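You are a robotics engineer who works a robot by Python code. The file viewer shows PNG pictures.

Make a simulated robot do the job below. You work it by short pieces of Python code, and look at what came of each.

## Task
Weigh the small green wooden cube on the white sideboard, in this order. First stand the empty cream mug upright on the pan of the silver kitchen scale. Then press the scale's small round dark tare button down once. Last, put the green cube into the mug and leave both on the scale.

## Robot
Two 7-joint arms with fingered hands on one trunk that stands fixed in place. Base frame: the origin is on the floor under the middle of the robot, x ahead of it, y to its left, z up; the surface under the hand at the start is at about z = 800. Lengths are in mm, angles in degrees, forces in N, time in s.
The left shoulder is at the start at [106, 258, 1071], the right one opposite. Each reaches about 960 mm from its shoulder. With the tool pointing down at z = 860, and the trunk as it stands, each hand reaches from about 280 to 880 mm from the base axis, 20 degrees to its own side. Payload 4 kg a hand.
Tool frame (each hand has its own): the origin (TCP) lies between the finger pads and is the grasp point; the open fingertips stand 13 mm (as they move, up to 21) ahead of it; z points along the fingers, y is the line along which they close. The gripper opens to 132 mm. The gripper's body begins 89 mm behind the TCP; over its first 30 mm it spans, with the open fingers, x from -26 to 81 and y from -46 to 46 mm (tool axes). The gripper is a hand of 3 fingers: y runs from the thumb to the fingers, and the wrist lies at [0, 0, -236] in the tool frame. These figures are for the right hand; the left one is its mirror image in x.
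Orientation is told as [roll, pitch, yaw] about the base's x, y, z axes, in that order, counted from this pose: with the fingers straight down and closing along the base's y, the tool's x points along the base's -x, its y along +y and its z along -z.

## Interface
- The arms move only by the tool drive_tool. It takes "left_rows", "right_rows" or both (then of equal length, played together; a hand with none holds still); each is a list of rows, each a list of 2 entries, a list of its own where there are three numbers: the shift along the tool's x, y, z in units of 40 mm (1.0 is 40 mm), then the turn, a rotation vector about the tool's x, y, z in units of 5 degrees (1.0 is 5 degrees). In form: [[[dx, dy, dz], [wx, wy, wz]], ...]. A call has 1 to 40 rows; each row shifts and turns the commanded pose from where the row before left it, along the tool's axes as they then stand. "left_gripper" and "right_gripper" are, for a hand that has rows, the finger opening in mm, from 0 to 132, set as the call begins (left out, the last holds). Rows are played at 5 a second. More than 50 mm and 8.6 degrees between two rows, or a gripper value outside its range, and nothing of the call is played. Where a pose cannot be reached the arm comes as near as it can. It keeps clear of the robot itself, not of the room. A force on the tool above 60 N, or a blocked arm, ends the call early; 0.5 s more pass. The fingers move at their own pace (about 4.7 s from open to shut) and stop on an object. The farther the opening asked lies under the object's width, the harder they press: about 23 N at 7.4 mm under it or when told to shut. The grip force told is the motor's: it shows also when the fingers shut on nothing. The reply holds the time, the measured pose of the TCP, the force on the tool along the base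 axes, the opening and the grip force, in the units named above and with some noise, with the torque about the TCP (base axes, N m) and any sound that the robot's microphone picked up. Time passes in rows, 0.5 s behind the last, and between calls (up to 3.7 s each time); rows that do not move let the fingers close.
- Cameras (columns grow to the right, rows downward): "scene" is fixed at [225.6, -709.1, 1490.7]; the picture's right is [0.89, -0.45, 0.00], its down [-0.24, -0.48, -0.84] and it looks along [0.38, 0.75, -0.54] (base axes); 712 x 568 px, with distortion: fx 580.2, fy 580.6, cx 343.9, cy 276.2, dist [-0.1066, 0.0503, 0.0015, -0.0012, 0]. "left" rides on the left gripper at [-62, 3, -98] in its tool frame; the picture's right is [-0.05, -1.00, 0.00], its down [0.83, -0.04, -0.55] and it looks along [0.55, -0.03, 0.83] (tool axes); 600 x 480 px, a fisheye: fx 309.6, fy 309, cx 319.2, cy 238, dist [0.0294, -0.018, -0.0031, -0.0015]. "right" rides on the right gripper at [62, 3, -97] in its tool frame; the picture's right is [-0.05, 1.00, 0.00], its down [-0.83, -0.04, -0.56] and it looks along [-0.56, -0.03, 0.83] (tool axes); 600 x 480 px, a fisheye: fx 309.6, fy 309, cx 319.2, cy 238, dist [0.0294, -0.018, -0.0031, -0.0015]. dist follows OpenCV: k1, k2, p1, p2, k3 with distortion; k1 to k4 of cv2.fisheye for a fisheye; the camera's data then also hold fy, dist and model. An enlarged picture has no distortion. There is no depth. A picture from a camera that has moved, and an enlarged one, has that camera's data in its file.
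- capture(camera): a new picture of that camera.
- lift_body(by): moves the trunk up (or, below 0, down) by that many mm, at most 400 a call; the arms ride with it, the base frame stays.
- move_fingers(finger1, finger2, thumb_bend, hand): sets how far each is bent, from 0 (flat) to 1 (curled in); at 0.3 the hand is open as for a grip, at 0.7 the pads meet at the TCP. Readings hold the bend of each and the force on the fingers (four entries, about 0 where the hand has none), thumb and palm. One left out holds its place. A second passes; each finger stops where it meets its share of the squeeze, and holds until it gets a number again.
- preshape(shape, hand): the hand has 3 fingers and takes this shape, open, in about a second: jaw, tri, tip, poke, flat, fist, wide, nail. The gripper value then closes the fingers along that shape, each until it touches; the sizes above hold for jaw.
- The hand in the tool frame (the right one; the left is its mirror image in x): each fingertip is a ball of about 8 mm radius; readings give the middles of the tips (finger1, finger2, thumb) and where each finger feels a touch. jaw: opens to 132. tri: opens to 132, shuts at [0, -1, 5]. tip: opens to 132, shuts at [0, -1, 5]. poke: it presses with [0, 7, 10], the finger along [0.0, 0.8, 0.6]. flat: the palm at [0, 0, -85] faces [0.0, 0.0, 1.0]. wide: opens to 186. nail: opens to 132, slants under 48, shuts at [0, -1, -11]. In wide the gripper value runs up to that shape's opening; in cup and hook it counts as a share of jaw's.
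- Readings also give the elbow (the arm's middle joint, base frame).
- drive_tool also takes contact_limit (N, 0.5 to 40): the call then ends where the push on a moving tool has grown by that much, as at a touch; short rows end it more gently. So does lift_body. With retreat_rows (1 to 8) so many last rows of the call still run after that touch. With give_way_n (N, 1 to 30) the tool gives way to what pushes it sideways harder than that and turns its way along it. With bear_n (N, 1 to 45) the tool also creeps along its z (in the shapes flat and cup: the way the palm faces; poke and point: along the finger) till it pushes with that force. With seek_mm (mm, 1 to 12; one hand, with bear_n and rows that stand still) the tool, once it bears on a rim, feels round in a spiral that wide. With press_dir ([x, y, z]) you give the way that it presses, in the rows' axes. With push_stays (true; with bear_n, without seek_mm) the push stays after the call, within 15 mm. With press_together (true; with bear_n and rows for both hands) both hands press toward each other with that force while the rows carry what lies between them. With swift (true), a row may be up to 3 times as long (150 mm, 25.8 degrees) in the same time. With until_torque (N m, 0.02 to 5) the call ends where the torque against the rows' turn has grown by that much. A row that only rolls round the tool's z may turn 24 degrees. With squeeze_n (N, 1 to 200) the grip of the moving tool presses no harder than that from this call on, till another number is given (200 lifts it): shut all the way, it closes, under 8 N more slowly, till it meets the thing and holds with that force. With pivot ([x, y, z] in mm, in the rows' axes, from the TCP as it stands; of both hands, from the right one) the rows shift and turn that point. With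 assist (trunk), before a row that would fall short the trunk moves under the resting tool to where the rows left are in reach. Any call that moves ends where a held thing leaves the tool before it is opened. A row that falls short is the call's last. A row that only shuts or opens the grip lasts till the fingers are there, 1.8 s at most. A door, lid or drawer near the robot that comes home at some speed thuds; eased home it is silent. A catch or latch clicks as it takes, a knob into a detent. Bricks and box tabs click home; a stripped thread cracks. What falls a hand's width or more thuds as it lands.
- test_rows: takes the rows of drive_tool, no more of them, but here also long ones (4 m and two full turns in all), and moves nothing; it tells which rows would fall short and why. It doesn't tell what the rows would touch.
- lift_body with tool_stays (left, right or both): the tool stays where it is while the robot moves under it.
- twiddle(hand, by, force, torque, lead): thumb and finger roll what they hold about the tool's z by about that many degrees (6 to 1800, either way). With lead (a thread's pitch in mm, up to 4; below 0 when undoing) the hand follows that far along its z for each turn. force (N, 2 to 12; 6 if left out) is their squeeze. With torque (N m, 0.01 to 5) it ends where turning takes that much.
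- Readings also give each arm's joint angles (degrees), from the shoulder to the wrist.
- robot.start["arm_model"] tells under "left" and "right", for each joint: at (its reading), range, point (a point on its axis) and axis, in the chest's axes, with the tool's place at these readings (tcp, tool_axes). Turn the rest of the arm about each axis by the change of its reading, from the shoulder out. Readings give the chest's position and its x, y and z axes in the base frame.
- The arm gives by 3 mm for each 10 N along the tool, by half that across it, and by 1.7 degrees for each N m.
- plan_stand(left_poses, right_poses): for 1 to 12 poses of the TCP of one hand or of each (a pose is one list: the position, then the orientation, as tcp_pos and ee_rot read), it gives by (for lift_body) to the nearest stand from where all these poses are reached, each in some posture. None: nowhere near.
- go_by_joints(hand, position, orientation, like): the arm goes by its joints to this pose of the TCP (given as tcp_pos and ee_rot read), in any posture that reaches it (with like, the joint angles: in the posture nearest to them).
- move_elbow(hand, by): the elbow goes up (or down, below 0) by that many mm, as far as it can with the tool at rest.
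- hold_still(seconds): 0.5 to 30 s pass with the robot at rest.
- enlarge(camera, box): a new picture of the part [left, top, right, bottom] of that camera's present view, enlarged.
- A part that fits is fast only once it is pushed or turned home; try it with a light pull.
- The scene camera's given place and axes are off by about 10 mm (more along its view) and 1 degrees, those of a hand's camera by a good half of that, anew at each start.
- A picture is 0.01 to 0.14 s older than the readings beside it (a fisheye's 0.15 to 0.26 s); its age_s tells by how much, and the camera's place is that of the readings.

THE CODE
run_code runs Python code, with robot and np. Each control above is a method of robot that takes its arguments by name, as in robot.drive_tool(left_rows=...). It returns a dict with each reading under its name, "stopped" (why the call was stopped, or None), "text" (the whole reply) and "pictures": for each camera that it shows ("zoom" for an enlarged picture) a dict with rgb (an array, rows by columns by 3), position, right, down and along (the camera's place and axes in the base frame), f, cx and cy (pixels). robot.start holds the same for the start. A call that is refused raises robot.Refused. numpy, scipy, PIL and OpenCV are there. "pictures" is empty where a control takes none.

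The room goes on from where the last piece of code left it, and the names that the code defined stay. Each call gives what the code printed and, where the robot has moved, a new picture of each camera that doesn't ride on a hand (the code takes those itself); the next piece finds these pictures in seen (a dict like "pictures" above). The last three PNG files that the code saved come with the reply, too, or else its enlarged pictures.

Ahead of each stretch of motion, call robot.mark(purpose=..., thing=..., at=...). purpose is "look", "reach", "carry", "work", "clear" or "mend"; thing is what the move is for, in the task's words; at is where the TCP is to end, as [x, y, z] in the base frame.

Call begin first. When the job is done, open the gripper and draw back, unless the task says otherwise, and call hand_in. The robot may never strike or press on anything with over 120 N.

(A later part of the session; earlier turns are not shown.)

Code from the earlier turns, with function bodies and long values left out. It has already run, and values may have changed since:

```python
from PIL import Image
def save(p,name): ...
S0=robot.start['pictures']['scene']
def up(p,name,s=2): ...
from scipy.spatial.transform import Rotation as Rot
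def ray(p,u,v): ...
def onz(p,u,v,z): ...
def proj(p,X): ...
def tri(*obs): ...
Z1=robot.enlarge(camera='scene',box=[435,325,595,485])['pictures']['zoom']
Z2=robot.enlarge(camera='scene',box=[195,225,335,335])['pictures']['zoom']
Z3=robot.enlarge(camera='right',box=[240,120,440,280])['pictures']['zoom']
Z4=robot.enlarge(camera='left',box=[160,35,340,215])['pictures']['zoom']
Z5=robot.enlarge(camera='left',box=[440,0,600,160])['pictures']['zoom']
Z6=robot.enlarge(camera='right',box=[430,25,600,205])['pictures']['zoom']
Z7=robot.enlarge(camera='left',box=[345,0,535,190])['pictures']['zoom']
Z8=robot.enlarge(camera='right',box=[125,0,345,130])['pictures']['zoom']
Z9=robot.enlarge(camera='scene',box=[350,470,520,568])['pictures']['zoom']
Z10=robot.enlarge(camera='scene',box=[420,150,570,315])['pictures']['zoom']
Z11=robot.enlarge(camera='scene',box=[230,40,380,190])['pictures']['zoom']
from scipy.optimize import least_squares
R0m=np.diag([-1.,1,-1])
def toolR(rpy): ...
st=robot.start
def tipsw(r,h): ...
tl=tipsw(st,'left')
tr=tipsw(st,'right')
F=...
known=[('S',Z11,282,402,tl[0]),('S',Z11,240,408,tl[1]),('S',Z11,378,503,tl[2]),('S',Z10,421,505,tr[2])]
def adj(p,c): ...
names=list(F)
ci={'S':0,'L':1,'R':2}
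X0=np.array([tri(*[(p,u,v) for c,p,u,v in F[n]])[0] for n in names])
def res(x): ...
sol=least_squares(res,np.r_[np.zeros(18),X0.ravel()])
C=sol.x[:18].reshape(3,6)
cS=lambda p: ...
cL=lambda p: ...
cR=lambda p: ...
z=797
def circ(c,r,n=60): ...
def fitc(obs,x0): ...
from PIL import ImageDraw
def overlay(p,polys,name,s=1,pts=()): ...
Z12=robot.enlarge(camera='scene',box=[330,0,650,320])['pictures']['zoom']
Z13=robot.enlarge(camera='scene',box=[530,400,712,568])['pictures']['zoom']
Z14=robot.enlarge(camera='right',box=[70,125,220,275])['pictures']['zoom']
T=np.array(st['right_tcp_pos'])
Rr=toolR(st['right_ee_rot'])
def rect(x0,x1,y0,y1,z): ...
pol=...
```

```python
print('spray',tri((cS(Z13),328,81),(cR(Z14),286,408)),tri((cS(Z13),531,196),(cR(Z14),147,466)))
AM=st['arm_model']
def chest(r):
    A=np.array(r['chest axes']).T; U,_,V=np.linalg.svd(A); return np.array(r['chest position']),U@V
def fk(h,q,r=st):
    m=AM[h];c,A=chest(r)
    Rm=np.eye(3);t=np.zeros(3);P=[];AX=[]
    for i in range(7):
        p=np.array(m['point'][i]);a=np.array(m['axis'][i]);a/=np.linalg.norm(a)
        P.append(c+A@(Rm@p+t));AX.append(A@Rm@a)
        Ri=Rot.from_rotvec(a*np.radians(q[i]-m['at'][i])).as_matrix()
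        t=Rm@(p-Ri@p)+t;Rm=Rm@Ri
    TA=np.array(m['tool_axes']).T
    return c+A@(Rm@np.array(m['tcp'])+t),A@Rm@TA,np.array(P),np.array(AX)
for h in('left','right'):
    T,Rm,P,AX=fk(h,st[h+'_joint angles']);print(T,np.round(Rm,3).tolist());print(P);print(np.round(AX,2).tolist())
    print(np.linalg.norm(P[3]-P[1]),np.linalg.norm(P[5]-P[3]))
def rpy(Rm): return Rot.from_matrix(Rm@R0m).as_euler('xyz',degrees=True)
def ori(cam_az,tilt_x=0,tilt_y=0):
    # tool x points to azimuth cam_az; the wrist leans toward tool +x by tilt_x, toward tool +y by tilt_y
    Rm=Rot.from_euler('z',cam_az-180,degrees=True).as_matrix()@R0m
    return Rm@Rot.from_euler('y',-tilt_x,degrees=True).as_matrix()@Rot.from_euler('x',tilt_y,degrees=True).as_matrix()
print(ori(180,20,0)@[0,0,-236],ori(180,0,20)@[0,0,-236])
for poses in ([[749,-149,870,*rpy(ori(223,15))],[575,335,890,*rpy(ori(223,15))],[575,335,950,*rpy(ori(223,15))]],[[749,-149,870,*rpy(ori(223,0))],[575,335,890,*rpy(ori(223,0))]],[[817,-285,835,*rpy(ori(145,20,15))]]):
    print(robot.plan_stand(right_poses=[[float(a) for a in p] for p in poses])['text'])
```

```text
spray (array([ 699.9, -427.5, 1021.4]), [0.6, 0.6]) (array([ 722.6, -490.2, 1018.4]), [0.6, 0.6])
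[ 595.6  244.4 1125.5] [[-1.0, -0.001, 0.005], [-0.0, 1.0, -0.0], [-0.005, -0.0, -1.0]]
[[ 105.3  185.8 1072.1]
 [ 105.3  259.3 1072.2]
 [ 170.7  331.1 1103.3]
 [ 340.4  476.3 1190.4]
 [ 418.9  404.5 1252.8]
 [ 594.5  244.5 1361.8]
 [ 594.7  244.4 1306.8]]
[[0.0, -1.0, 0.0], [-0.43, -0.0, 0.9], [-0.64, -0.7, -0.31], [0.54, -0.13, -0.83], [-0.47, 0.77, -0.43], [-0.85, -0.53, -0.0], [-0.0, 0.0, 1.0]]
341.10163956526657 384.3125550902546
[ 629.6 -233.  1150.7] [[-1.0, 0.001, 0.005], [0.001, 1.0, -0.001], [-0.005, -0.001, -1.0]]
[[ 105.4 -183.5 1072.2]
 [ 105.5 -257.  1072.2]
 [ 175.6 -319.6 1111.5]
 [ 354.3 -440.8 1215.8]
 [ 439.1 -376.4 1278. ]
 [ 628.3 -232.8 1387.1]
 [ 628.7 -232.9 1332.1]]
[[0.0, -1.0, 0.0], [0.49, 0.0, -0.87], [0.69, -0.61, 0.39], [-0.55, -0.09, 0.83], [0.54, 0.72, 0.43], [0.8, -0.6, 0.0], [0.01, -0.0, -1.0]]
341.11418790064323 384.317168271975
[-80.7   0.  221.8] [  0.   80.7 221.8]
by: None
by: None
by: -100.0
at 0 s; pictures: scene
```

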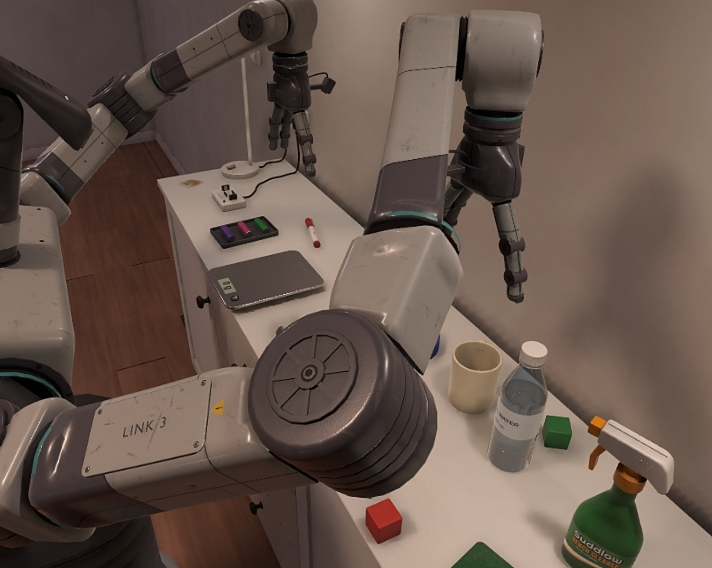

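```python
def fastrot(a,th):
    K=np.array([[0,-a[2],a[1]],[a[2],0,-a[0]],[-a[1],a[0],0]]);return np.eye(3)+np.sin(th)*K+(1-np.cos(th))*K@K
_M={h:(np.array(AM[h]['point']),np.array([np.array(a)/np.linalg.norm(a) for a in AM[h]['axis']]),np.array(AM[h]['at']),np.array(AM[h]['tcp']),np.array(AM[h]['tool_axes']).T) for h in('left','right')}
CH=chest(st)
def fk(h,q,ch=None):
    c,A=ch or CH;pp,aa,at,tcp,TA=_M[h]
    Rm=np.eye(3);t=np.zeros(3);P=[];AX=[]
    for i in range(7):
        p=pp[i];a=aa[i]
        P.append(c+A@(Rm@p+t));AX.append(A@Rm@a)
        Ri=fastrot(a,np.radians(q[i]-at[i]))
        t=Rm@(p-Ri@p)+t;Rm=Rm@Ri
    return c+A@(Rm@tcp+t),A@Rm@TA,np.array(P),np.array(AX)
def ik(h,T,Rm,q0=None,ch=None,w=0.01):
    lim=np.array(AM[h]['range']);q0=np.clip(np.array(q0 if q0 is not None else st[h+'_joint angles'],float),lim[:,0]+.5,lim[:,1]-.5)
    def f(q):
        t,r,_,_=fk(h,q,ch);return np.r_[t-T,200*Rot.from_matrix(r@Rm.T).as_rotvec(),w*(q-q0)]
    s=least_squares(f,q0,bounds=(lim[:,0],lim[:,1]),max_nfev=80);return s.x,np.linalg.norm(s.fun[:6])
for T in ([575,335,890],[560,310,920],[540,305,920]):
  for tilt in (0,15,25,35,45,60):
    q,e=ik('right',np.array(T),ori(232,tilt));print(T,tilt,q,round(e,1))
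for tilt in (0,15,25,35,45,60):
    q,e=ik('left',np.array([749,-149,870]),ori(140,tilt));print('L',tilt,q,round(e,1))
q,e=ik('right',np.array([817,-285,835]),ori(145,20,15));print(q,e,ori(145,20,15)@[0,0,-236])
q,e=ik('right',np.array([817,-285,835]),ori(145,20,-15));print(q,e,ori(145,20,-15)@[0,0,-236])
```

```text
[575, 335, 890] 0 [113.1 -23.  -89.2  59.7  92.9 -80.7 -59. ] 50.9
[575, 335, 890] 15 [112.7 -23.  -90.8  62.2  87.1 -74.6 -55.7] 13.2
[575, 335, 890] 25 [115.3 -19.3 -95.7  70.4  84.2 -65.2 -48.8] 0.0
[575, 335, 890] 35 [112.4 -12.9 -97.2  81.9  69.7 -58.  -38.5] 0.0
[575, 335, 890] 45 [106.7  -8.  -97.7  89.2  51.6 -54.  -29.6] 0.0
[575, 335, 890] 60 [ 95.2  -3.1 -97.4  93.7  22.7 -49.6 -19.6] 0.0
[560, 310, 920] 0 [117.1 -23.  -88.1  59.7  97.4 -85.9 -58.9] 33.4
[560, 310, 920] 15 [119.  -21.3 -91.4  65.2  94.  -77.1 -54.6] 0.0
[560, 310, 920] 25 [117.7 -13.7 -92.9  79.5  84.1 -68.  -45.5] 0.0
[560, 310, 920] 35 [114.5  -7.9 -94.3  89.9  70.  -61.4 -36.5] 0.0
[560, 310, 920] 45 [108.8  -3.5 -95.1  96.9  52.7 -57.6 -28.5] 0.0
[560, 310, 920] 60 [ 97.8   1.1 -95.6 101.7  24.9 -53.4 -19.5] 0.0
[540, 305, 920] 0 [117.6 -23.  -87.9  61.8  98.3 -87.3 -56.7] 25.9
[540, 305, 920] 15 [119.3 -19.  -91.1  71.5  93.3 -77.1 -50.6] 0.0
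[540, 305, 920] 25 [117.8 -12.1 -92.6  84.5  82.8 -68.7 -41.9] 0.0
[540, 305, 920] 35 [114.3  -6.8 -94.   94.1  68.3 -62.9 -33.3] 0.0
[540, 305, 920] 45 [108.6  -2.6 -95.  100.7  51.  -59.6 -25.9] 0.0
[540, 305, 920] 60 [ 97.9   1.8 -96.3 105.2  23.6 -55.7 -17.3] 0.0
L 0 [109.9 -23.  -89.4  27.2  90.4 -86.9 100.3] 25.0
L 15 [111.  -10.9 -93.7  49.3  90.8 -75.2 110.7] 0.0
L 25 [110.1  -0.5 -94.9  67.7  82.3 -64.8 121.1] 0.0
L 35 [107.7   6.5 -95.8  79.4  69.9 -56.  130.4] 0.0
L 45 [102.7  11.8 -95.2  86.8  53.6 -49.5 139.2] 0.0
L 60 [ 90.1  16.5 -89.8  91.2  25.6 -42.1 149.1] 0.0
[ 111.8   19.  -108.3   57.7   79.8  -87.7  -12.9] 0.002071703886065825 [-28.8  94.8 214.2]
[107.3  42.8 -96.5  84.1  74.3 -64.8 -11.9] 0.003691819056664878 [-98.9  -5.3 214.2]
at 0 s; pictures: none, as the robot has not moved
```

```python
def finger_pts(w):
    yt=w/2+8.5
    best=None
    for s in np.linspace(-.2,1.1,131):
        ang=np.radians(np.array([0,-22,-40])*(1-s)+np.array([33,22,5])*s)
        y=36+np.r_[0,np.cumsum(np.array([45,33,23])*np.sin(ang))];z=-88+np.r_[0,np.cumsum(np.array([45,33,23])*np.cos(ang))]
        if best is None or abs(y[-1]-yt)<best[0]: best=(abs(y[-1]-yt),y,z)
    return best[1],best[2]
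_hs={}
def hand_spheres(w,h='right'):
    if (w,h) in _hs: return _hs[w,h]
    y,z=finger_pts(w);S=[];lab=[]
    for x,sg in((12,1),(-12,1),(0,-1)):
        for i in range(3):
            for t in np.linspace(0,1,5): S.append([x,sg*(y[i]*(1-t)+y[i+1]*t),z[i]*(1-t)+z[i+1]*t,[11,10,8.5][i]]);lab.append('finger' if sg>0 else 'thumb')
        for i in (1,2):
            for dx in(-5,5): S.append([x+dx,sg*y[i],z[i],12]);lab.append('knuckle')
    for zz in(-105,-120):
        for yy in(-24,0,24): S.append([0,yy,zz,29]);lab.append('palm')
    S.append([-24,0,-120,22]);lab.append('box')
    for zz in(-140,-160,-180): S.append([0,0,zz,33]);lab.append('neck')
    S+=[[0,0,-205,42],[0,0,-236,54],[42,2,-105,12],[66,3,-104,24]];lab+=['wrist','wrist','camarm','cam']
    S=np.array(S,float)
    if h=='left': S[:,0]*=-1
    _hs[w,h]=(S,lab);return S,lab
def arm_spheres(h,q,ch=None):
    T,Rm,P,AX=fk(h,q,ch);S=[];E,W=P[3],P[5];u=(E-W)/np.linalg.norm(E-W)
    side=-AX[5] if h=='right' else AX[5]
    for d in np.arange(0,180,20): S.append([*(W+u*d+side*68),44])
    for d in np.arange(150,390,20): S.append([*(W+u*d),58])
    S.append([*E,85])
    return np.array(S)
prof=np.array([[32.5,797],[32.5,948],[17,988],[17.5,1008],[0,1008]])
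def d_rev(P,c,prof):
    r=np.linalg.norm(P[:,:2]-c,axis=1);Q=np.c_[r,P[:,2]];d=np.full(len(P),1e9)
    for a,b in zip(prof[:-1],prof[1:]):
        t=np.clip((Q-a)@(b-a)/((b-a)@(b-a)),0,1);d=np.minimum(d,np.linalg.norm(Q-a-t[:,None]*(b-a),axis=1))
    inside=(P[:,2]<prof[-1,1])&(r<np.interp(P[:,2],prof[:-1,1],prof[:-1,0]))
    return np.where(inside,-d,d)
BOT=np.array([728.8,-276.4]);SPR=np.array([712,-460.]);sprof=np.array([[55,797],[55,1025],[0,1025.]])
def clear(T,Rm,w,h='right',q=None):
    S,lab=hand_spheres(w,h);P=T+S[:,:3]@Rm.T;r=S[:,3]
    if q is not None:
        A=arm_spheres(h,q);P=np.r_[P,A[:,:3]];r=np.r_[r,A[:,3]];lab=lab+['arm']*len(A)
    out={}
    for n,d in(('bottle',d_rev(P,BOT,prof)-r),('wall',887-P[:,0]-r),('spray',d_rev(P,SPR,sprof)-r),('table',P[:,2]-797-r)):
        i=d.argmin();out[n]=(int(round(d[i])),lab[i])
    return out
CUBE=np.array([817.5,-284.5,814.5])
for az in(145,135,125,235,55):
  for tx,ty in((0,0),(0,10),(10,10),(0,20),(10,20),(20,10),(20,20),(30,20),(-15,0),(15,0),(30,0),(15,-10),(30,-10),(-15,10),(-30,10)):
    Rm=ori(az,tx,ty);T=CUBE+[0,0,6]-Rm@[0,0,10];q,e=ik('right',T,Rm)
    c=clear(T,Rm,56,q=q)
    if min(c['bottle'][0],c['wall'][0])>-5: print(az,tx,ty,round(e),c,round(np.linalg.norm(T-Rm[:,2]*236-[105.5,-257,1072])),q.round())
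```

```text
145 10 10 0 {'bottle': (8, 'palm'), 'wall': (18, 'knuckle'), 'spray': (94, 'arm'), 'table': (7, 'finger')} 703 [ 111.   18. -104.   49.   88.  -88.  -23.]
145 10 20 3 {'bottle': (19, 'knuckle'), 'wall': (0, 'wrist'), 'spray': (103, 'knuckle'), 'table': (1, 'finger')} 731 [ 107.   -0. -111.   20.   90.  -93.  -34.]
145 20 20 0 {'bottle': (9, 'knuckle'), 'wall': (17, 'knuckle'), 'spray': (104, 'knuckle'), 'table': (-1, 'finger')} 702 [ 111.   13. -111.   49.   81.  -91.  -15.]
145 30 20 0 {'bottle': (-1, 'knuckle'), 'wall': (19, 'knuckle'), 'spray': (105, 'knuckle'), 'table': (-2, 'finger')} 676 [ 111.   17. -113.   62.   72.  -89.   -3.]
135 0 0 0 {'bottle': (4, 'cam'), 'wall': (12, 'knuckle'), 'spray': (58, 'arm'), 'table': (15, 'finger')} 713 [109.  19. -97.  42.  96. -87. -23.]
135 10 10 0 {'bottle': (10, 'palm'), 'wall': (12, 'knuckle'), 'spray': (99, 'knuckle'), 'table': (7, 'finger')} 713 [ 110.   14. -104.   41.   90.  -90.  -17.]
135 20 10 0 {'bottle': (-1, 'palm'), 'wall': (16, 'knuckle'), 'spray': (101, 'knuckle'), 'table': (5, 'finger')} 687 [ 111.   20. -107.   58.   81.  -87.   -4.]
135 20 20 0 {'bottle': (7, 'knuckle'), 'wall': (10, 'knuckle'), 'spray': (107, 'knuckle'), 'table': (-1, 'finger')} 722 [ 108.    4. -112.   32.   85.  -93.  -14.]
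135 30 20 0 {'bottle': (-1, 'knuckle'), 'wall': (14, 'knuckle'), 'spray': (109, 'knuckle'), 'table': (-2, 'finger')} 701 [ 110.   11. -114.   50.   77.  -92.    0.]
125 0 0 0 {'bottle': (11, 'palm'), 'wall': (9, 'knuckle'), 'spray': (58, 'arm'), 'table': (15, 'finger')} 713 [109.  19. -98.  42.  97. -87. -13.]
125 10 10 0 {'bottle': (8, 'knuckle'), 'wall': (5, 'wrist'), 'spray': (102, 'knuckle'), 'table': (7, 'finger')} 724 [ 108.    7. -104.   29.   91.  -92.  -13.]
125 20 10 0 {'bottle': (0, 'knuckle'), 'wall': (12, 'knuckle'), 'spray': (104, 'knuckle'), 'table': (5, 'finger')} 703 [ 110.   15. -107.   49.   84.  -90.    1.]
125 30 20 0 {'bottle': (2, 'knuckle'), 'wall': (8, 'knuckle'), 'spray': (113, 'knuckle'), 'table': (-2, 'finger')} 726 [ 106.   -3. -119.   22.   85.  -94.   -4.]
235 0 0 0 {'bottle': (-4, 'knuckle'), 'wall': (16, 'wrist'), 'spray': (57, 'arm'), 'table': (15, 'finger')} 713 [ 109.   19.  -96.   42.   95.  -88. -122.]
235 15 -10 0 {'bottle': (-2, 'knuckle'), 'wall': (16, 'knuckle'), 'spray': (8, 'arm'), 'table': (9, 'thumb')} 719 [ 105.   22.  -84.   35.  102.  -87. -133.]
235 -15 10 0 {'bottle': (-2, 'knuckle'), 'wall': (15, 'wrist'), 'spray': (94, 'cam'), 'table': (6, 'finger')} 715 [ 110.   11. -107.   40.   88.  -91. -118.]
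55 0 0 0 {'bottle': (5, 'knuckle'), 'wall': (5, 'cam'), 'spray': (59, 'arm'), 'table': (15, 'finger')} 713 [ 110.   19. -100.   42.   98.  -86.   57.]
55 15 -10 0 {'bottle': (8, 'knuckle'), 'wall': (6, 'cam'), 'spray': (113, 'arm'), 'table': (9, 'thumb')} 715 [ 109.   12. -105.   40.   87.  -91.   62.]
55 -15 10 0 {'bottle': (2, 'knuckle'), 'wall': (7, 'cam'), 'spray': (11, 'arm'), 'table': (6, 'finger')} 719 [108.  22. -93.  35. 110. -85.  46.]
55 -30 10 0 {'bottle': (-3, 'knuckle'), 'wall': (14, 'knuckle'), 'spray': (-21, 'wrist'), 'table': (3, 'finger')} 695 [107.  35. -93.  51. 120. -72.  44.]
at 0 s; pictures: none, as the robot has not moved
```

```python
from scipy.interpolate import PchipInterpolator
from scipy.spatial.transform import Slerp
from scipy.ndimage import gaussian_filter1d
last=dict(st)
def pose(h,r=None):
    r=r or last; return np.array(r[h+'_tcp_pos'],float),toolR(r[h+'_ee_rot'])
def path(wps,step=36,astep=7,n=None,blend=25,ease=(3,3)):
    # wps: [(T,R)...] polyline with rounded corners, eased
    T=np.array([w[0] for w in wps],float);Rs=Rot.from_matrix(np.array([w[1] for w in wps]))
    seg=np.maximum(np.linalg.norm(np.diff(T,axis=0),axis=1),np.degrees((Rs[1:]*Rs[:-1].inv()).magnitude())*step/astep)+1e-6
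    s=np.r_[0,np.cumsum(seg)];N=max(int(s[-1]*2),20);u=np.linspace(0,s[-1],N)
    P=np.stack([np.interp(u,s,T[:,i]) for i in range(3)],1);Q=Slerp(s,Rs)(u).as_quat()
    for i in range(1,N):
        if Q[i]@Q[i-1]<0:Q[i]*=-1
    D=np.c_[P,Q]
    if blend and len(wps)>2:
        pad=np.r_[2*D[0]-D[:0:-1],D,2*D[-1]-D[-2::-1]]
        D=gaussian_filter1d(pad,blend*N/s[-1],axis=0)[N-1:2*N-1]
    Rq=Rot.from_quat(D[:,3:])
    c=np.r_[0,np.cumsum(np.maximum(np.linalg.norm(np.diff(D[:,:3],axis=0),axis=1)/step,np.degrees((Rq[1:]*Rq[:-1].inv()).magnitude())/astep)+1e-9)]
    def prof_(n):
        k=np.arange(n);return np.minimum(1,np.minimum((k+.7)/(ease[0]+.3),(n-1-k+.5)/(ease[1]+.3)))
    if n is None:
        n=1
        while prof_(n).sum()<c[-1]: n+=1
    v=prof_(n);t=np.minimum(np.cumsum(v)/v.sum()*c[-1],c[-1])
    Pn=np.stack([np.interp(t,c,D[:,i]) for i in range(3)],1);Rn=Slerp(c,Rq)(t).as_matrix()
    return [(T[0],wps[0][1])]+list(zip(Pn,Rn))
def rows(pp):
    return [[[float(a) for a in a[1].T@(b[0]-a[0])/40],[float(x) for x in np.degrees(Rot.from_matrix(a[1].T@b[1]).as_rotvec())/5]] for a,b in zip(pp[:-1],pp[1:])]
STILL=[[0,0,0],[0,0,0]]
def show(r,h='right'):
    global last
    last=r
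    print('t',r['time_s'],'stopped',r['stopped'])
    for k in('tcp_pos','ee_rot','force','moment','gripper_width','finger_force','finger forces','fingertips','joint angles','elbow'): print(' ',k,r.get(h+'_'+k))
    print('  chest',r['chest position'])
    for l in r['text'].split('\n'):
        if not l.startswith(('left_','right_','time_s','chest','trunk')) or 'touch' in l: print('  >',l)
def chk(pp,w,h='right',q=None):
    q=np.array(q if q is not None else last[h+'_joint angles']);worst={}
    for T,Rm in pp:
        q,e=ik(h,T,Rm,q)
        for k,v in clear(T,Rm,w,h,q).items():
            if k not in worst or v[0]<worst[k][0]: worst[k]=(*v,T.round().tolist())
        if e>1: print('ik',T,e)
    print(len(pp)-1,'rows',worst,q);return q
MUG=np.array([749.2,-149.3,892.5])
Rg=ori(210,22);Tg=MUG+[0,0,-32]-Rg@[0,0,12]
pre=Tg+[-8,-5,85]
p1=path([pose('right'),(pre+[-15,-5,70],Rg),(pre,Rg),(Tg,Rg)]);q=chk(p1,112)
print(robot.test_rows(right_rows=rows(p1))['text'])
for az in(235,250):
  for PL in([575,335],[568,330]):
    Rp=ori(az,22);Tp=np.array([*PL,815+95.5-32])-Rp@[0,0,12]
    pp=[pose('right'),(pre,Rg),(Tg,Rg),(Tg+[0,0,70],Rg),(Tp+[0,0,50],Rp),(Tp,Rp),(Tp+[-20,-20,70],Rp),(np.array([477,286,860.]),Rp),(np.array([477,286,828.]),Rp)]
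    print(az,PL,robot.test_rows(right_rows=rows(pp))['text'],ik('right',Tp,Rp,q))
print('lamp',onz(cS(S0),240,170,810))
pl=path([pose('left'),(np.array([600,510,1085.]),ori(180))]);print(robot.test_rows(left_rows=rows(pl))['text'])
```

```text
13 rows {'bottle': (23, 'knuckle', [741.0, -154.0, 918.0]), 'wall': (98, 'knuckle', [745.0, -152.0, 872.0]), 'spray': (124, 'arm', [745.0, -152.0, 872.0]), 'table': (55, 'finger', [745.0, -152.0, 872.0])} [110.2  40.6 -93.2  97.2  82.  -69.1 -61.4]
every row is in reach
right fingertips at the last pose, as now bent (base frame): [[698.0, -94.0, 864.0], [717.0, -82.0, 873.0], [782.0, -217.0, 870.0]]
235 [575, 335] right hand would fall short: row 4, 5, 6 (row 4: the arm would meet the other arm; short by 146.0 mm and 7.0 degrees; another posture of the arm reaches the last pose; with assist the robot looks for a place from which the rows are in reach)
right fingertips at the last pose, as now bent (base frame): [[408.0, 319.0, 819.0], [421.0, 337.0, 828.0], [537.0, 242.0, 825.0]] (array([112. , -20.2, -91.4,  67.6,  83.2, -70.6, -55. ]), np.float64(0.0036018290421003167))
235 [568, 330] every row is in reach
right fingertips at the last pose, as now bent (base frame): [[408.0, 319.0, 819.0], [421.0, 337.0, 828.0], [537.0, 243.0, 825.0]] (array([112.1, -18.8, -91.5,  70.7,  82.8, -70.7, -53.3]), np.float64(0.0031575069879775913))
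250 [575, 335] right hand would fall short: row 4, 5, 6, 7, 8 (row 4: the arm would meet the other arm; short by 147.0 mm and 12.0 degrees; another posture of the arm reaches the last pose; with assist the robot looks for a place from which the rows are in reach)
right fingertips at the last pose, as now bent (base frame): [[402.0, 301.0, 819.0], [409.0, 322.0, 828.0], [545.0, 260.0, 825.0]] (array([110.5, -19.3, -89. ,  65.6,  87.3, -70. , -74. ]), np.float64(0.004544071726135745))
250 [568, 330] right hand would fall short: row 4, 5, 6, 7 (row 4: the arm would meet the other arm; short by 134.0 mm and 10.0 degrees; another posture of the arm reaches the last pose; with assist the robot looks for a place from which the rows are in reach)
right fingertips at the last pose, as now bent (base frame): [[402.0, 301.0, 819.0], [409.0, 322.0, 828.0], [545.0, 260.0, 825.0]] (array([110.7, -17.7, -89.2,  68.9,  86.9, -69.9, -72.2]), np.float64(0.0039700587695348675))
lamp [706.6 973.  810. ]
every row is in reach
left fingertips at the last pose, as now bent (base frame): [[611.0, 585.0, 1082.0], [587.0, 585.0, 1082.0], [599.0, 436.0, 1083.0]]
at 0 s; pictures: scene
```

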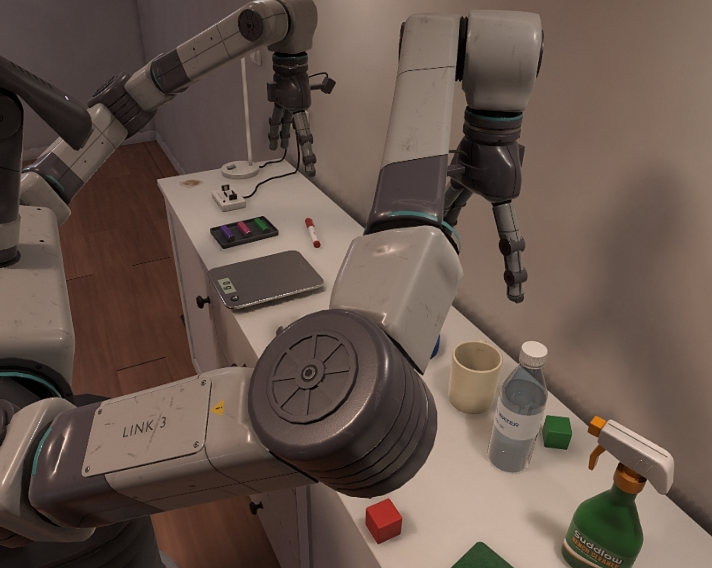

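```python
p1=path([pose('right'),(pre+[-15,-5,75],Rg),(pre,Rg)],step=32);chk(p1,132)
pl=path([pose('left'),(np.array([600,520,1085.]),ori(180))],n=len(p1)-1)
robot.mark(purpose='reach',thing='cream mug',at=[float(a) for a in Tg])
r=robot.drive_tool(right_rows=rows(p1),left_rows=rows(pl),right_gripper=112)
show(r);print(r['left_tcp_pos'],pre)
R1=robot.capture(camera='right')['pictures']['right'];L1=robot.capture(camera='left')['pictures']['left']
def handcorr(c,r0,h):
    Rm=toolR(r0[h+'_ee_rot']);return np.r_[Rm.T@c[:3],Rm.T@c[3:]]
HC={'left':handcorr(C[1],st,'left'),'right':handcorr(C[2],st,'right')}
def cH(p,h='right',r=None):
    Rm=toolR((r or last)[h+'_ee_rot']);return adj(p,np.r_[Rm@HC[h][:3],Rm@HC[h][3:]])
r1=r
overlay(cH(R1),[circ(MUG,40),circ([*MUG[:2],797],38),circ([*BOT,797],32)],'a.png',2,pts=tipsw(r,'right'))
up(L1,'b.png')
```

```text
11 rows {'bottle': (24, 'knuckle', [737.0, -157.0, 957.0]), 'wall': (103, 'thumb', [737.0, -157.0, 957.0]), 'spray': (139, 'thumb', [676.0, -200.0, 1093.0]), 'table': (143, 'finger', [737.0, -157.0, 957.0])} [116.6  41.  -89.1  97.1  88.3 -76.6 -62.7]
t 3.4 stopped None
  tcp_pos [734.5, -157.7, 958.3]
  ee_rot [-0.1, -21.6, 29.9]
  force [-0.1, -0.1, 0.1]
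  moment [-0.02, -0.02, -0.01]
  gripper_width 111.0
  finger_force 0.2
  finger forces [0.0, 0.1, 0.0, 0.0, 0.0, 0.0]
  fingertips [[12.0, 63.6, 6.2], [-12.6, 63.6, 6.1], [-0.2, -65.0, 3.9]]
  joint angles [121.5, 41.8, -93.9, 98.9, 91.3, -74.6, -61.7]
  elbow [370.7, -461.2, 1136.5]
  chest [74.6, 0.3, 1080.9]
  > left joints allow a turn about the tool's z of: [280.0, -60.0]
  > right joints allow a turn about the tool's z of: [230.0, -110.0]
[600.7, 518.7, 1088.0] [ 737.3 -156.5  956.6]
at 3 s; pictures: scene, a.png, b.png
```

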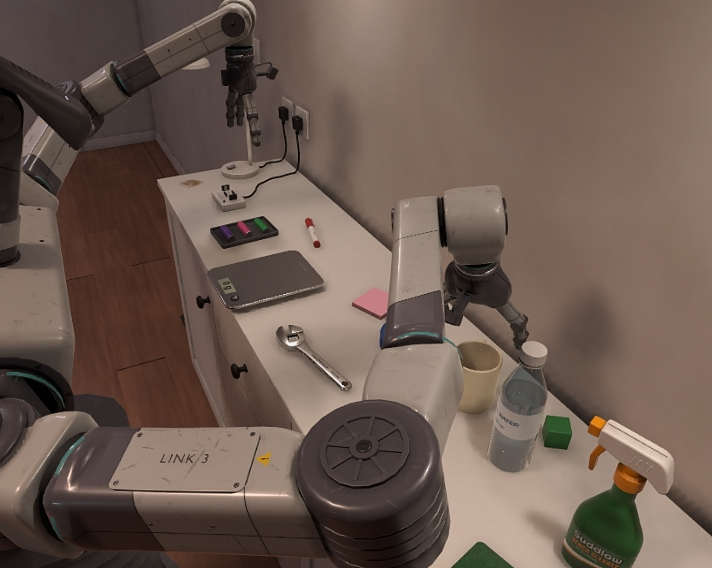

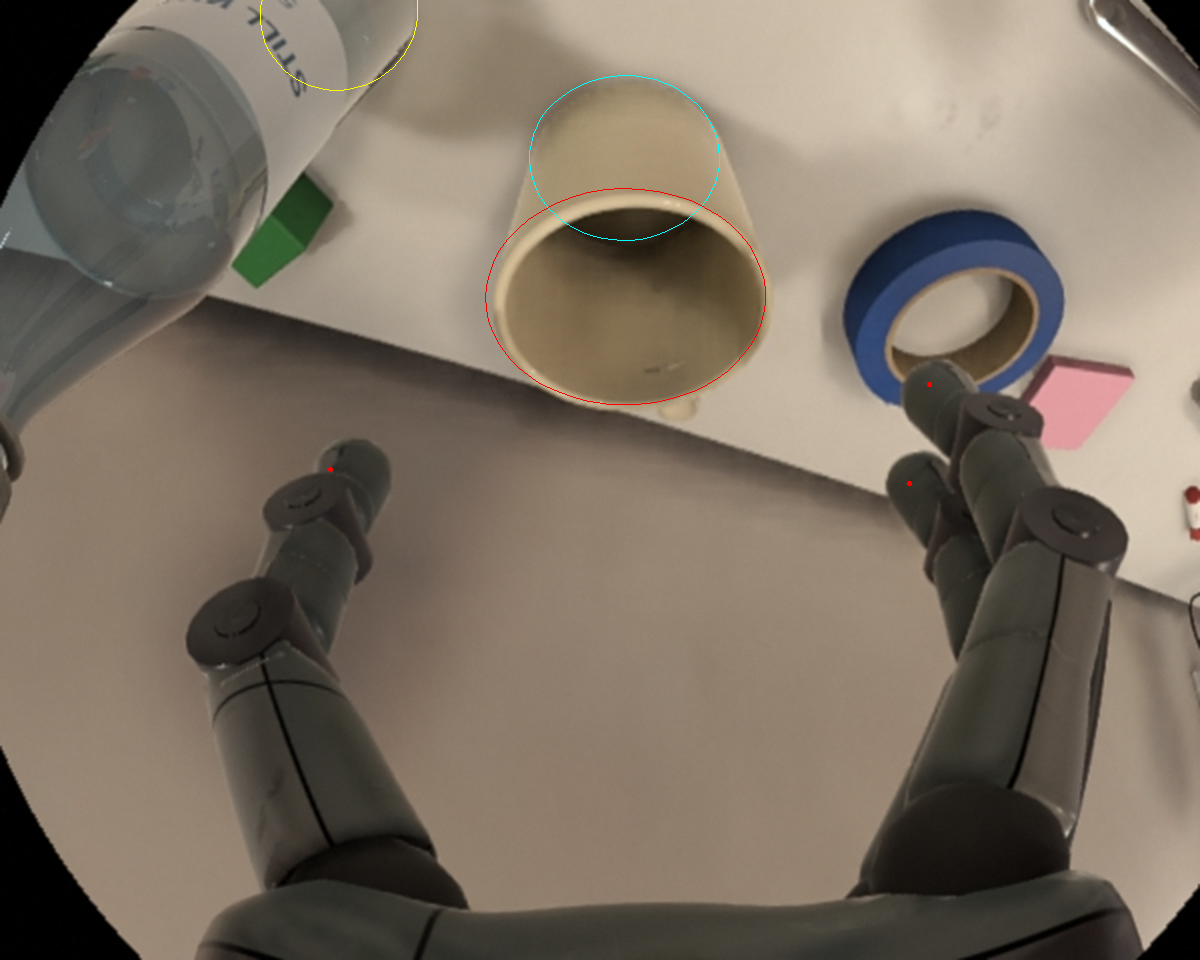

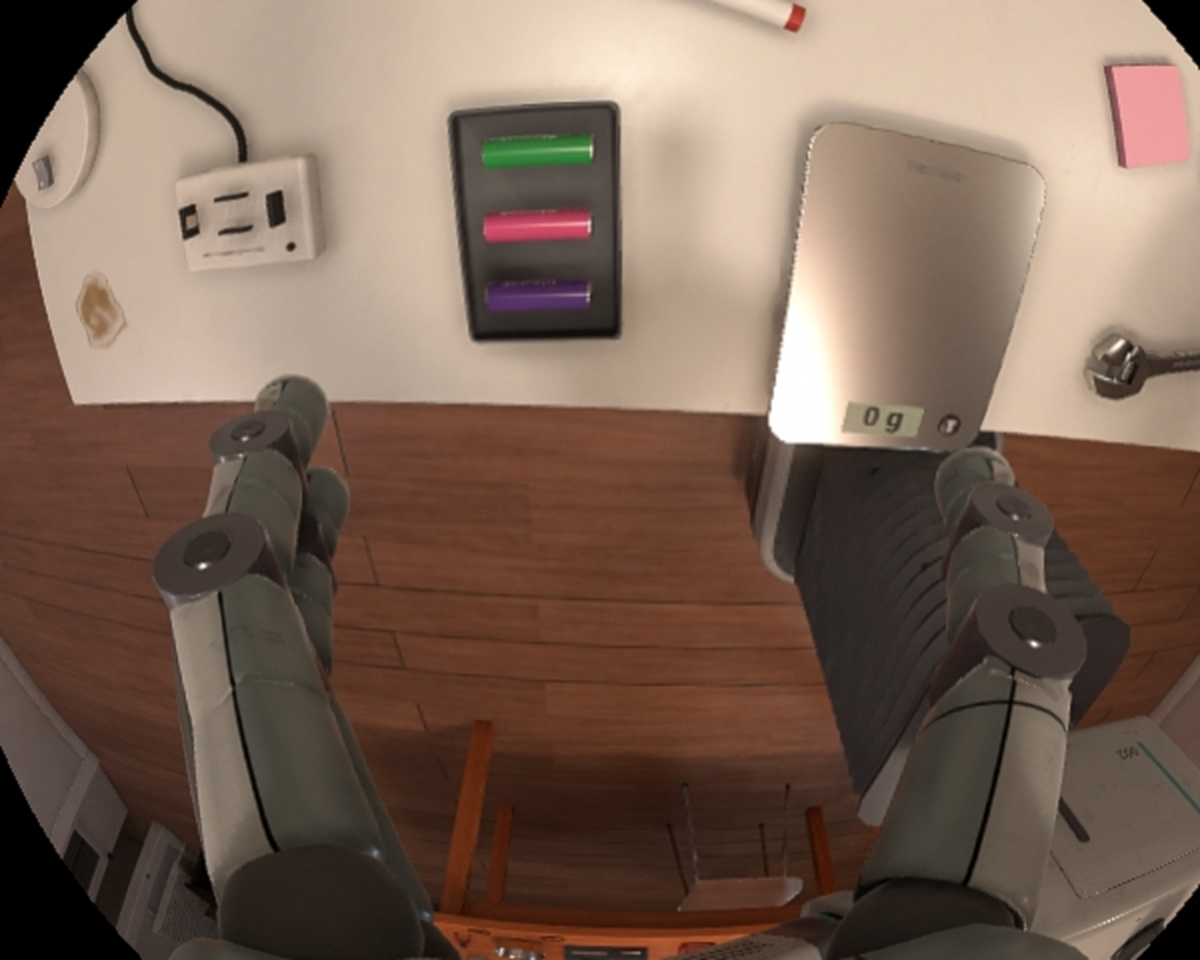

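```python
Y1=robot.enlarge(camera='right',box=[90,20,400,230])['pictures']['zoom']
Tg=MUG+[0,0,-30]-Rg@[0,0,5]
p2=path([pose('right'),(Tg,Rg)],step=24);chk(p2,112)
r=robot.drive_tool(right_rows=rows(p2));show(r);r2=r
R2=robot.capture(camera='right')['pictures']['right']
if r['stopped'] is None and np.linalg.norm(r['right_force'])<2:
    r=robot.drive_tool(right_rows=[STILL]*6,right_gripper=66,squeeze_n=20);show(r)
r3=r
R3=robot.capture(camera='right')['pictures']['right']
Y2=robot.enlarge(camera='scene',box=[420,280,600,480])['pictures']['zoom']
overlay(cH(R2,r=r2),[circ(MUG,40),circ([*MUG[:2],797],38),circ([*BOT,797],32)],'a.png',1.5,pts=tipsw(r2,'right'))
overlay(cH(R3),[circ(MUG,40),circ([*MUG[:2],797],38),circ([*BOT,797],32)],'b.png',1.5,pts=tipsw(r,'right'))
save(Y2,'c.png')
```

```text
7 rows {'bottle': (22, 'knuckle', [737.0, -156.0, 941.0]), 'wall': (96, 'knuckle', [747.0, -151.0, 871.0]), 'spray': (125, 'arm', [748.0, -150.0, 867.0]), 'table': (51, 'finger', [748.0, -150.0, 867.0])} [113.9  39.9 -98.5  96.7  84.4 -65.8 -61.1]
t 5.2 stopped None
  tcp_pos [749.1, -151.2, 866.3]
  ee_rot [-0.2, -22.2, 30.4]
  force [-0.7, -0.5, -0.8]
  moment [-0.01, -0.01, 0.02]
  gripper_width 111.0
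  finger_force 0.1
  finger forces [0.0, 0.1, 0.0, 0.0, 0.0, 0.1]
  fingertips [[12.0, 63.6, 6.2], [-12.6, 63.6, 6.1], [-0.2, -65.0, 3.9]]
  joint angles [113.7, 40.7, -97.9, 98.1, 83.7, -66.1, -60.8]
  elbow [381.9, -456.5, 1099.7]
  chest [73.3, 1.2, 1082.3]
  > right joints allow a turn about the tool's z of: [230.0, -110.0]
t 7.6 stopped None
  tcp_pos [749.0, -150.7, 866.7]
  ee_rot [0.0, -22.2, 30.2]
  force [-0.2, 1.0, -0.7]
  moment [0.08, 0.04, 0.01]
  gripper_width 70.2
  finger_force 13.0
  finger forces [6.9, 6.4, 0.0, 0.0, 12.5, 0.0]
  fingertips [[12.5, 42.2, 4.9], [-11.9, 40.4, 4.5], [-0.7, -46.2, 3.8]]
  joint angles [113.7, 40.7, -97.8, 98.1, 83.8, -66.1, -60.8]
  elbow [381.9, -456.5, 1099.7]
  chest [73.4, 1.2, 1082.3]
  > right_touch: [[10.5, 35.5, 6.3], [-9.1, 34.8, 5.0], [1.1, -41.2, 0.0]]
  > right joints allow a turn about the tool's z of: [230.0, -110.0]
at 8 s; pictures: scene, a.png, b.png, c.png
```

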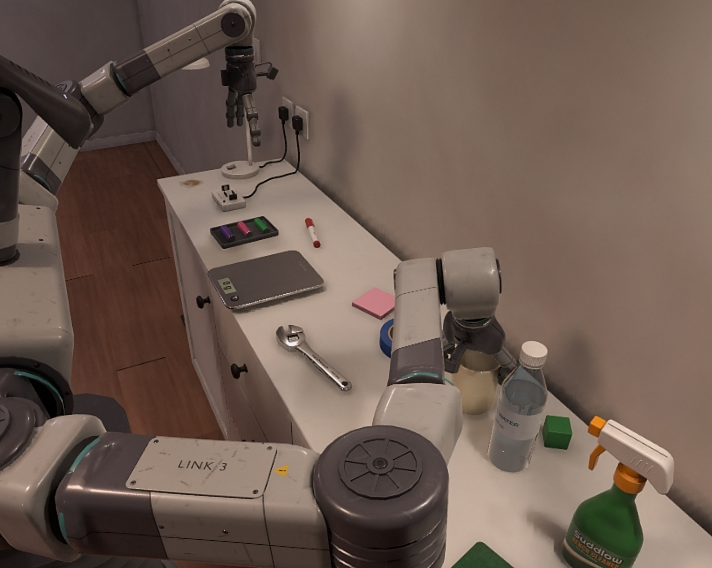

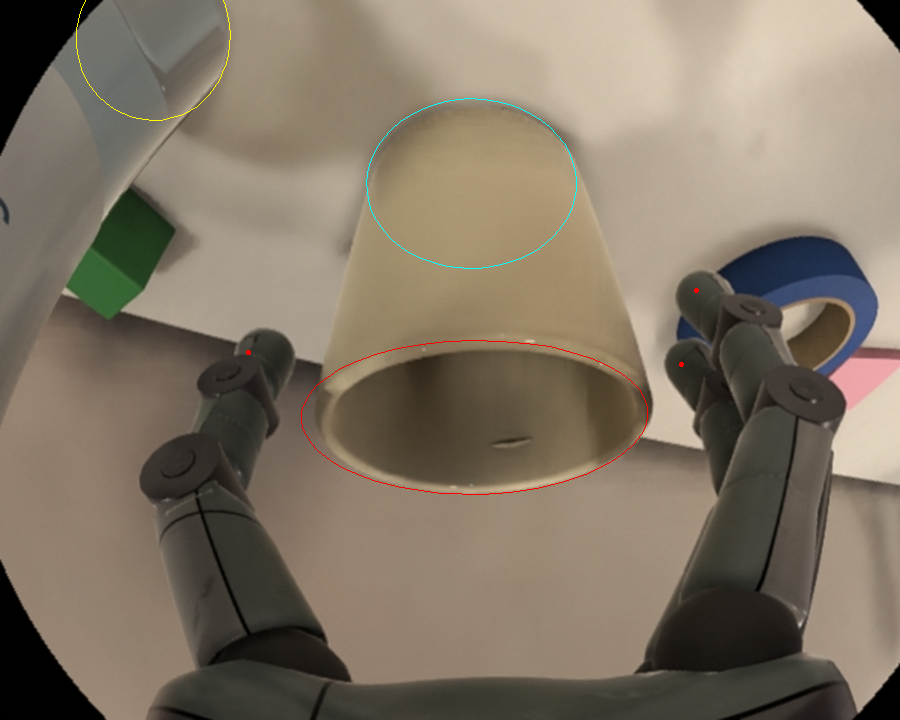

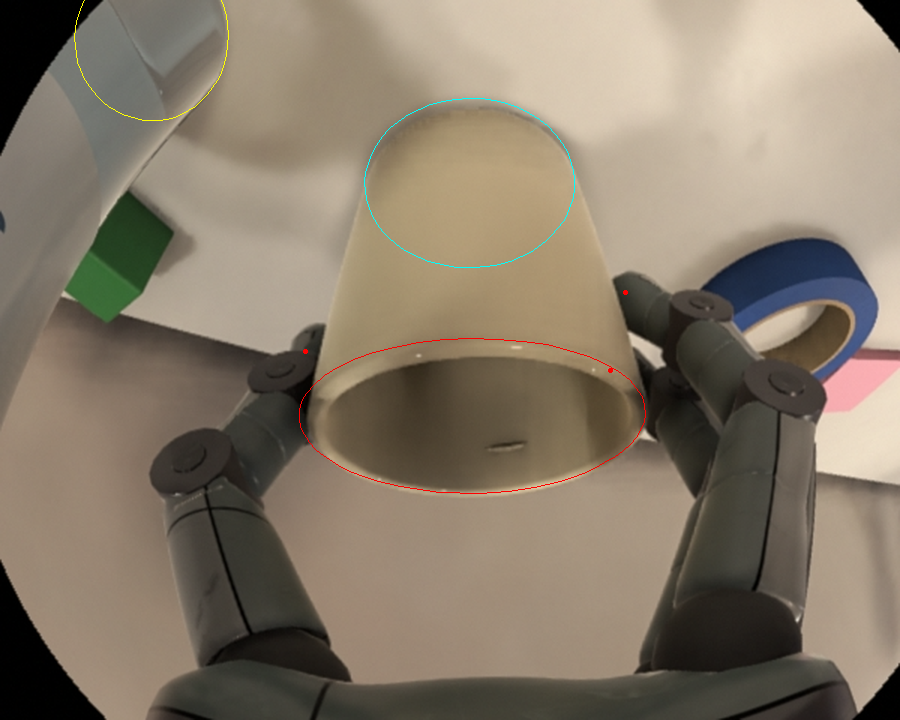

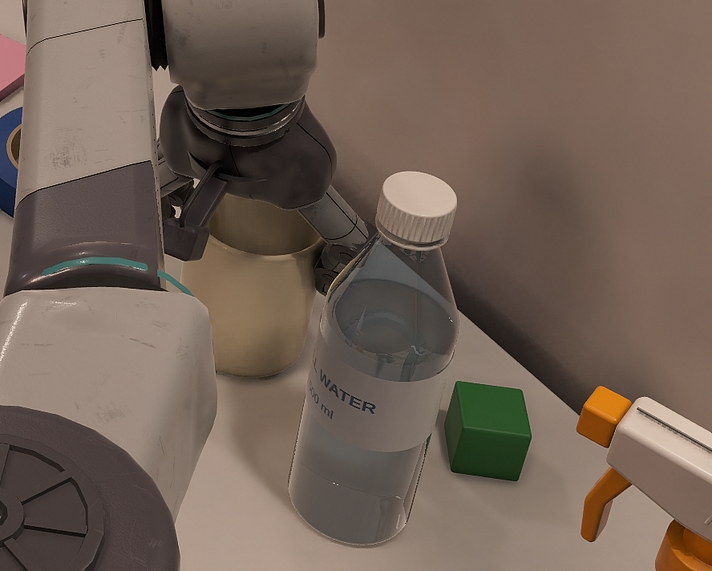

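```python
Y3=robot.enlarge(camera='right',box=[30,110,150,230])['pictures']['zoom']
T0,Rg0=pose('right')
Rp=Rot.from_euler('z',28,degrees=True).as_matrix()@Rg0
Tp=np.array([570,331,T0[2]+18])
p3=path([(T0,Rg0),(T0+[-5,12,65],Rg0),(Tp+[15,-45,50],Rp),(Tp+[0,0,12],Rp)],step=34,blend=18);chk(p3,76)
t=robot.test_rows(right_rows=rows(p3))['text'];print(t)
if t.startswith('every'):
    robot.mark(purpose='carry',thing='cream mug',at=[float(a) for a in Tp])
    r=robot.drive_tool(right_rows=rows(p3),right_gripper=62);show(r);r4=r
    R4=robot.capture(camera='right')['pictures']['right'];L4=robot.capture(camera='left')['pictures']['left']
    Y4=robot.enlarge(camera='scene',box=[190,180,350,320])['pictures']['zoom']
    up(R4,'a.png');up(L4,'b.png');save(Y4,'c.png')
```

```text
20 rows {'bottle': (26, 'palm', [749.0, -151.0, 867.0]), 'wall': (100, 'knuckle', [749.0, -151.0, 867.0]), 'spray': (124, 'arm', [749.0, -151.0, 867.0]), 'table': (48, 'finger', [749.0, -151.0, 867.0])} [115.2 -19.6 -93.3  68.3  88.1 -68.  -58.2]
every row is in reach
right fingertips at the last pose, as now bent (base frame): [[529.0, 346.0, 888.0], [542.0, 364.0, 897.0], [609.0, 308.0, 894.0]]
t 12.1 stopped None
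  tcp_pos [567.8, 330.2, 897.9]
  ee_rot [0.2, -22.5, 58.0]
  force [0.2, -0.4, -2.8]
  moment [0.0, 0.02, -0.01]
  gripper_width 69.5
  finger_force 19.9
  finger forces [10.0, 9.3, 0.0, 0.1, 18.4, 0.0]
  fingertips [[11.7, 40.4, 4.7], [-11.9, 40.4, 4.5], [-0.7, -46.2, 3.8]]
  joint angles [116.0, -18.5, -93.0, 71.1, 87.7, -67.9, -56.3]
  elbow [414.1, -122.3, 1120.3]
  chest [73.6, 3.9, 1080.2]
  > right_touch: [[10.0, 35.9, 6.1], [-10.3, 34.5, 6.1], [1.4, -41.0, 1.2]]
  > right joints allow a turn about the tool's z of: [230.0, -110.0]
at 12 s; pictures: scene, a.png, b.png, c.png
```

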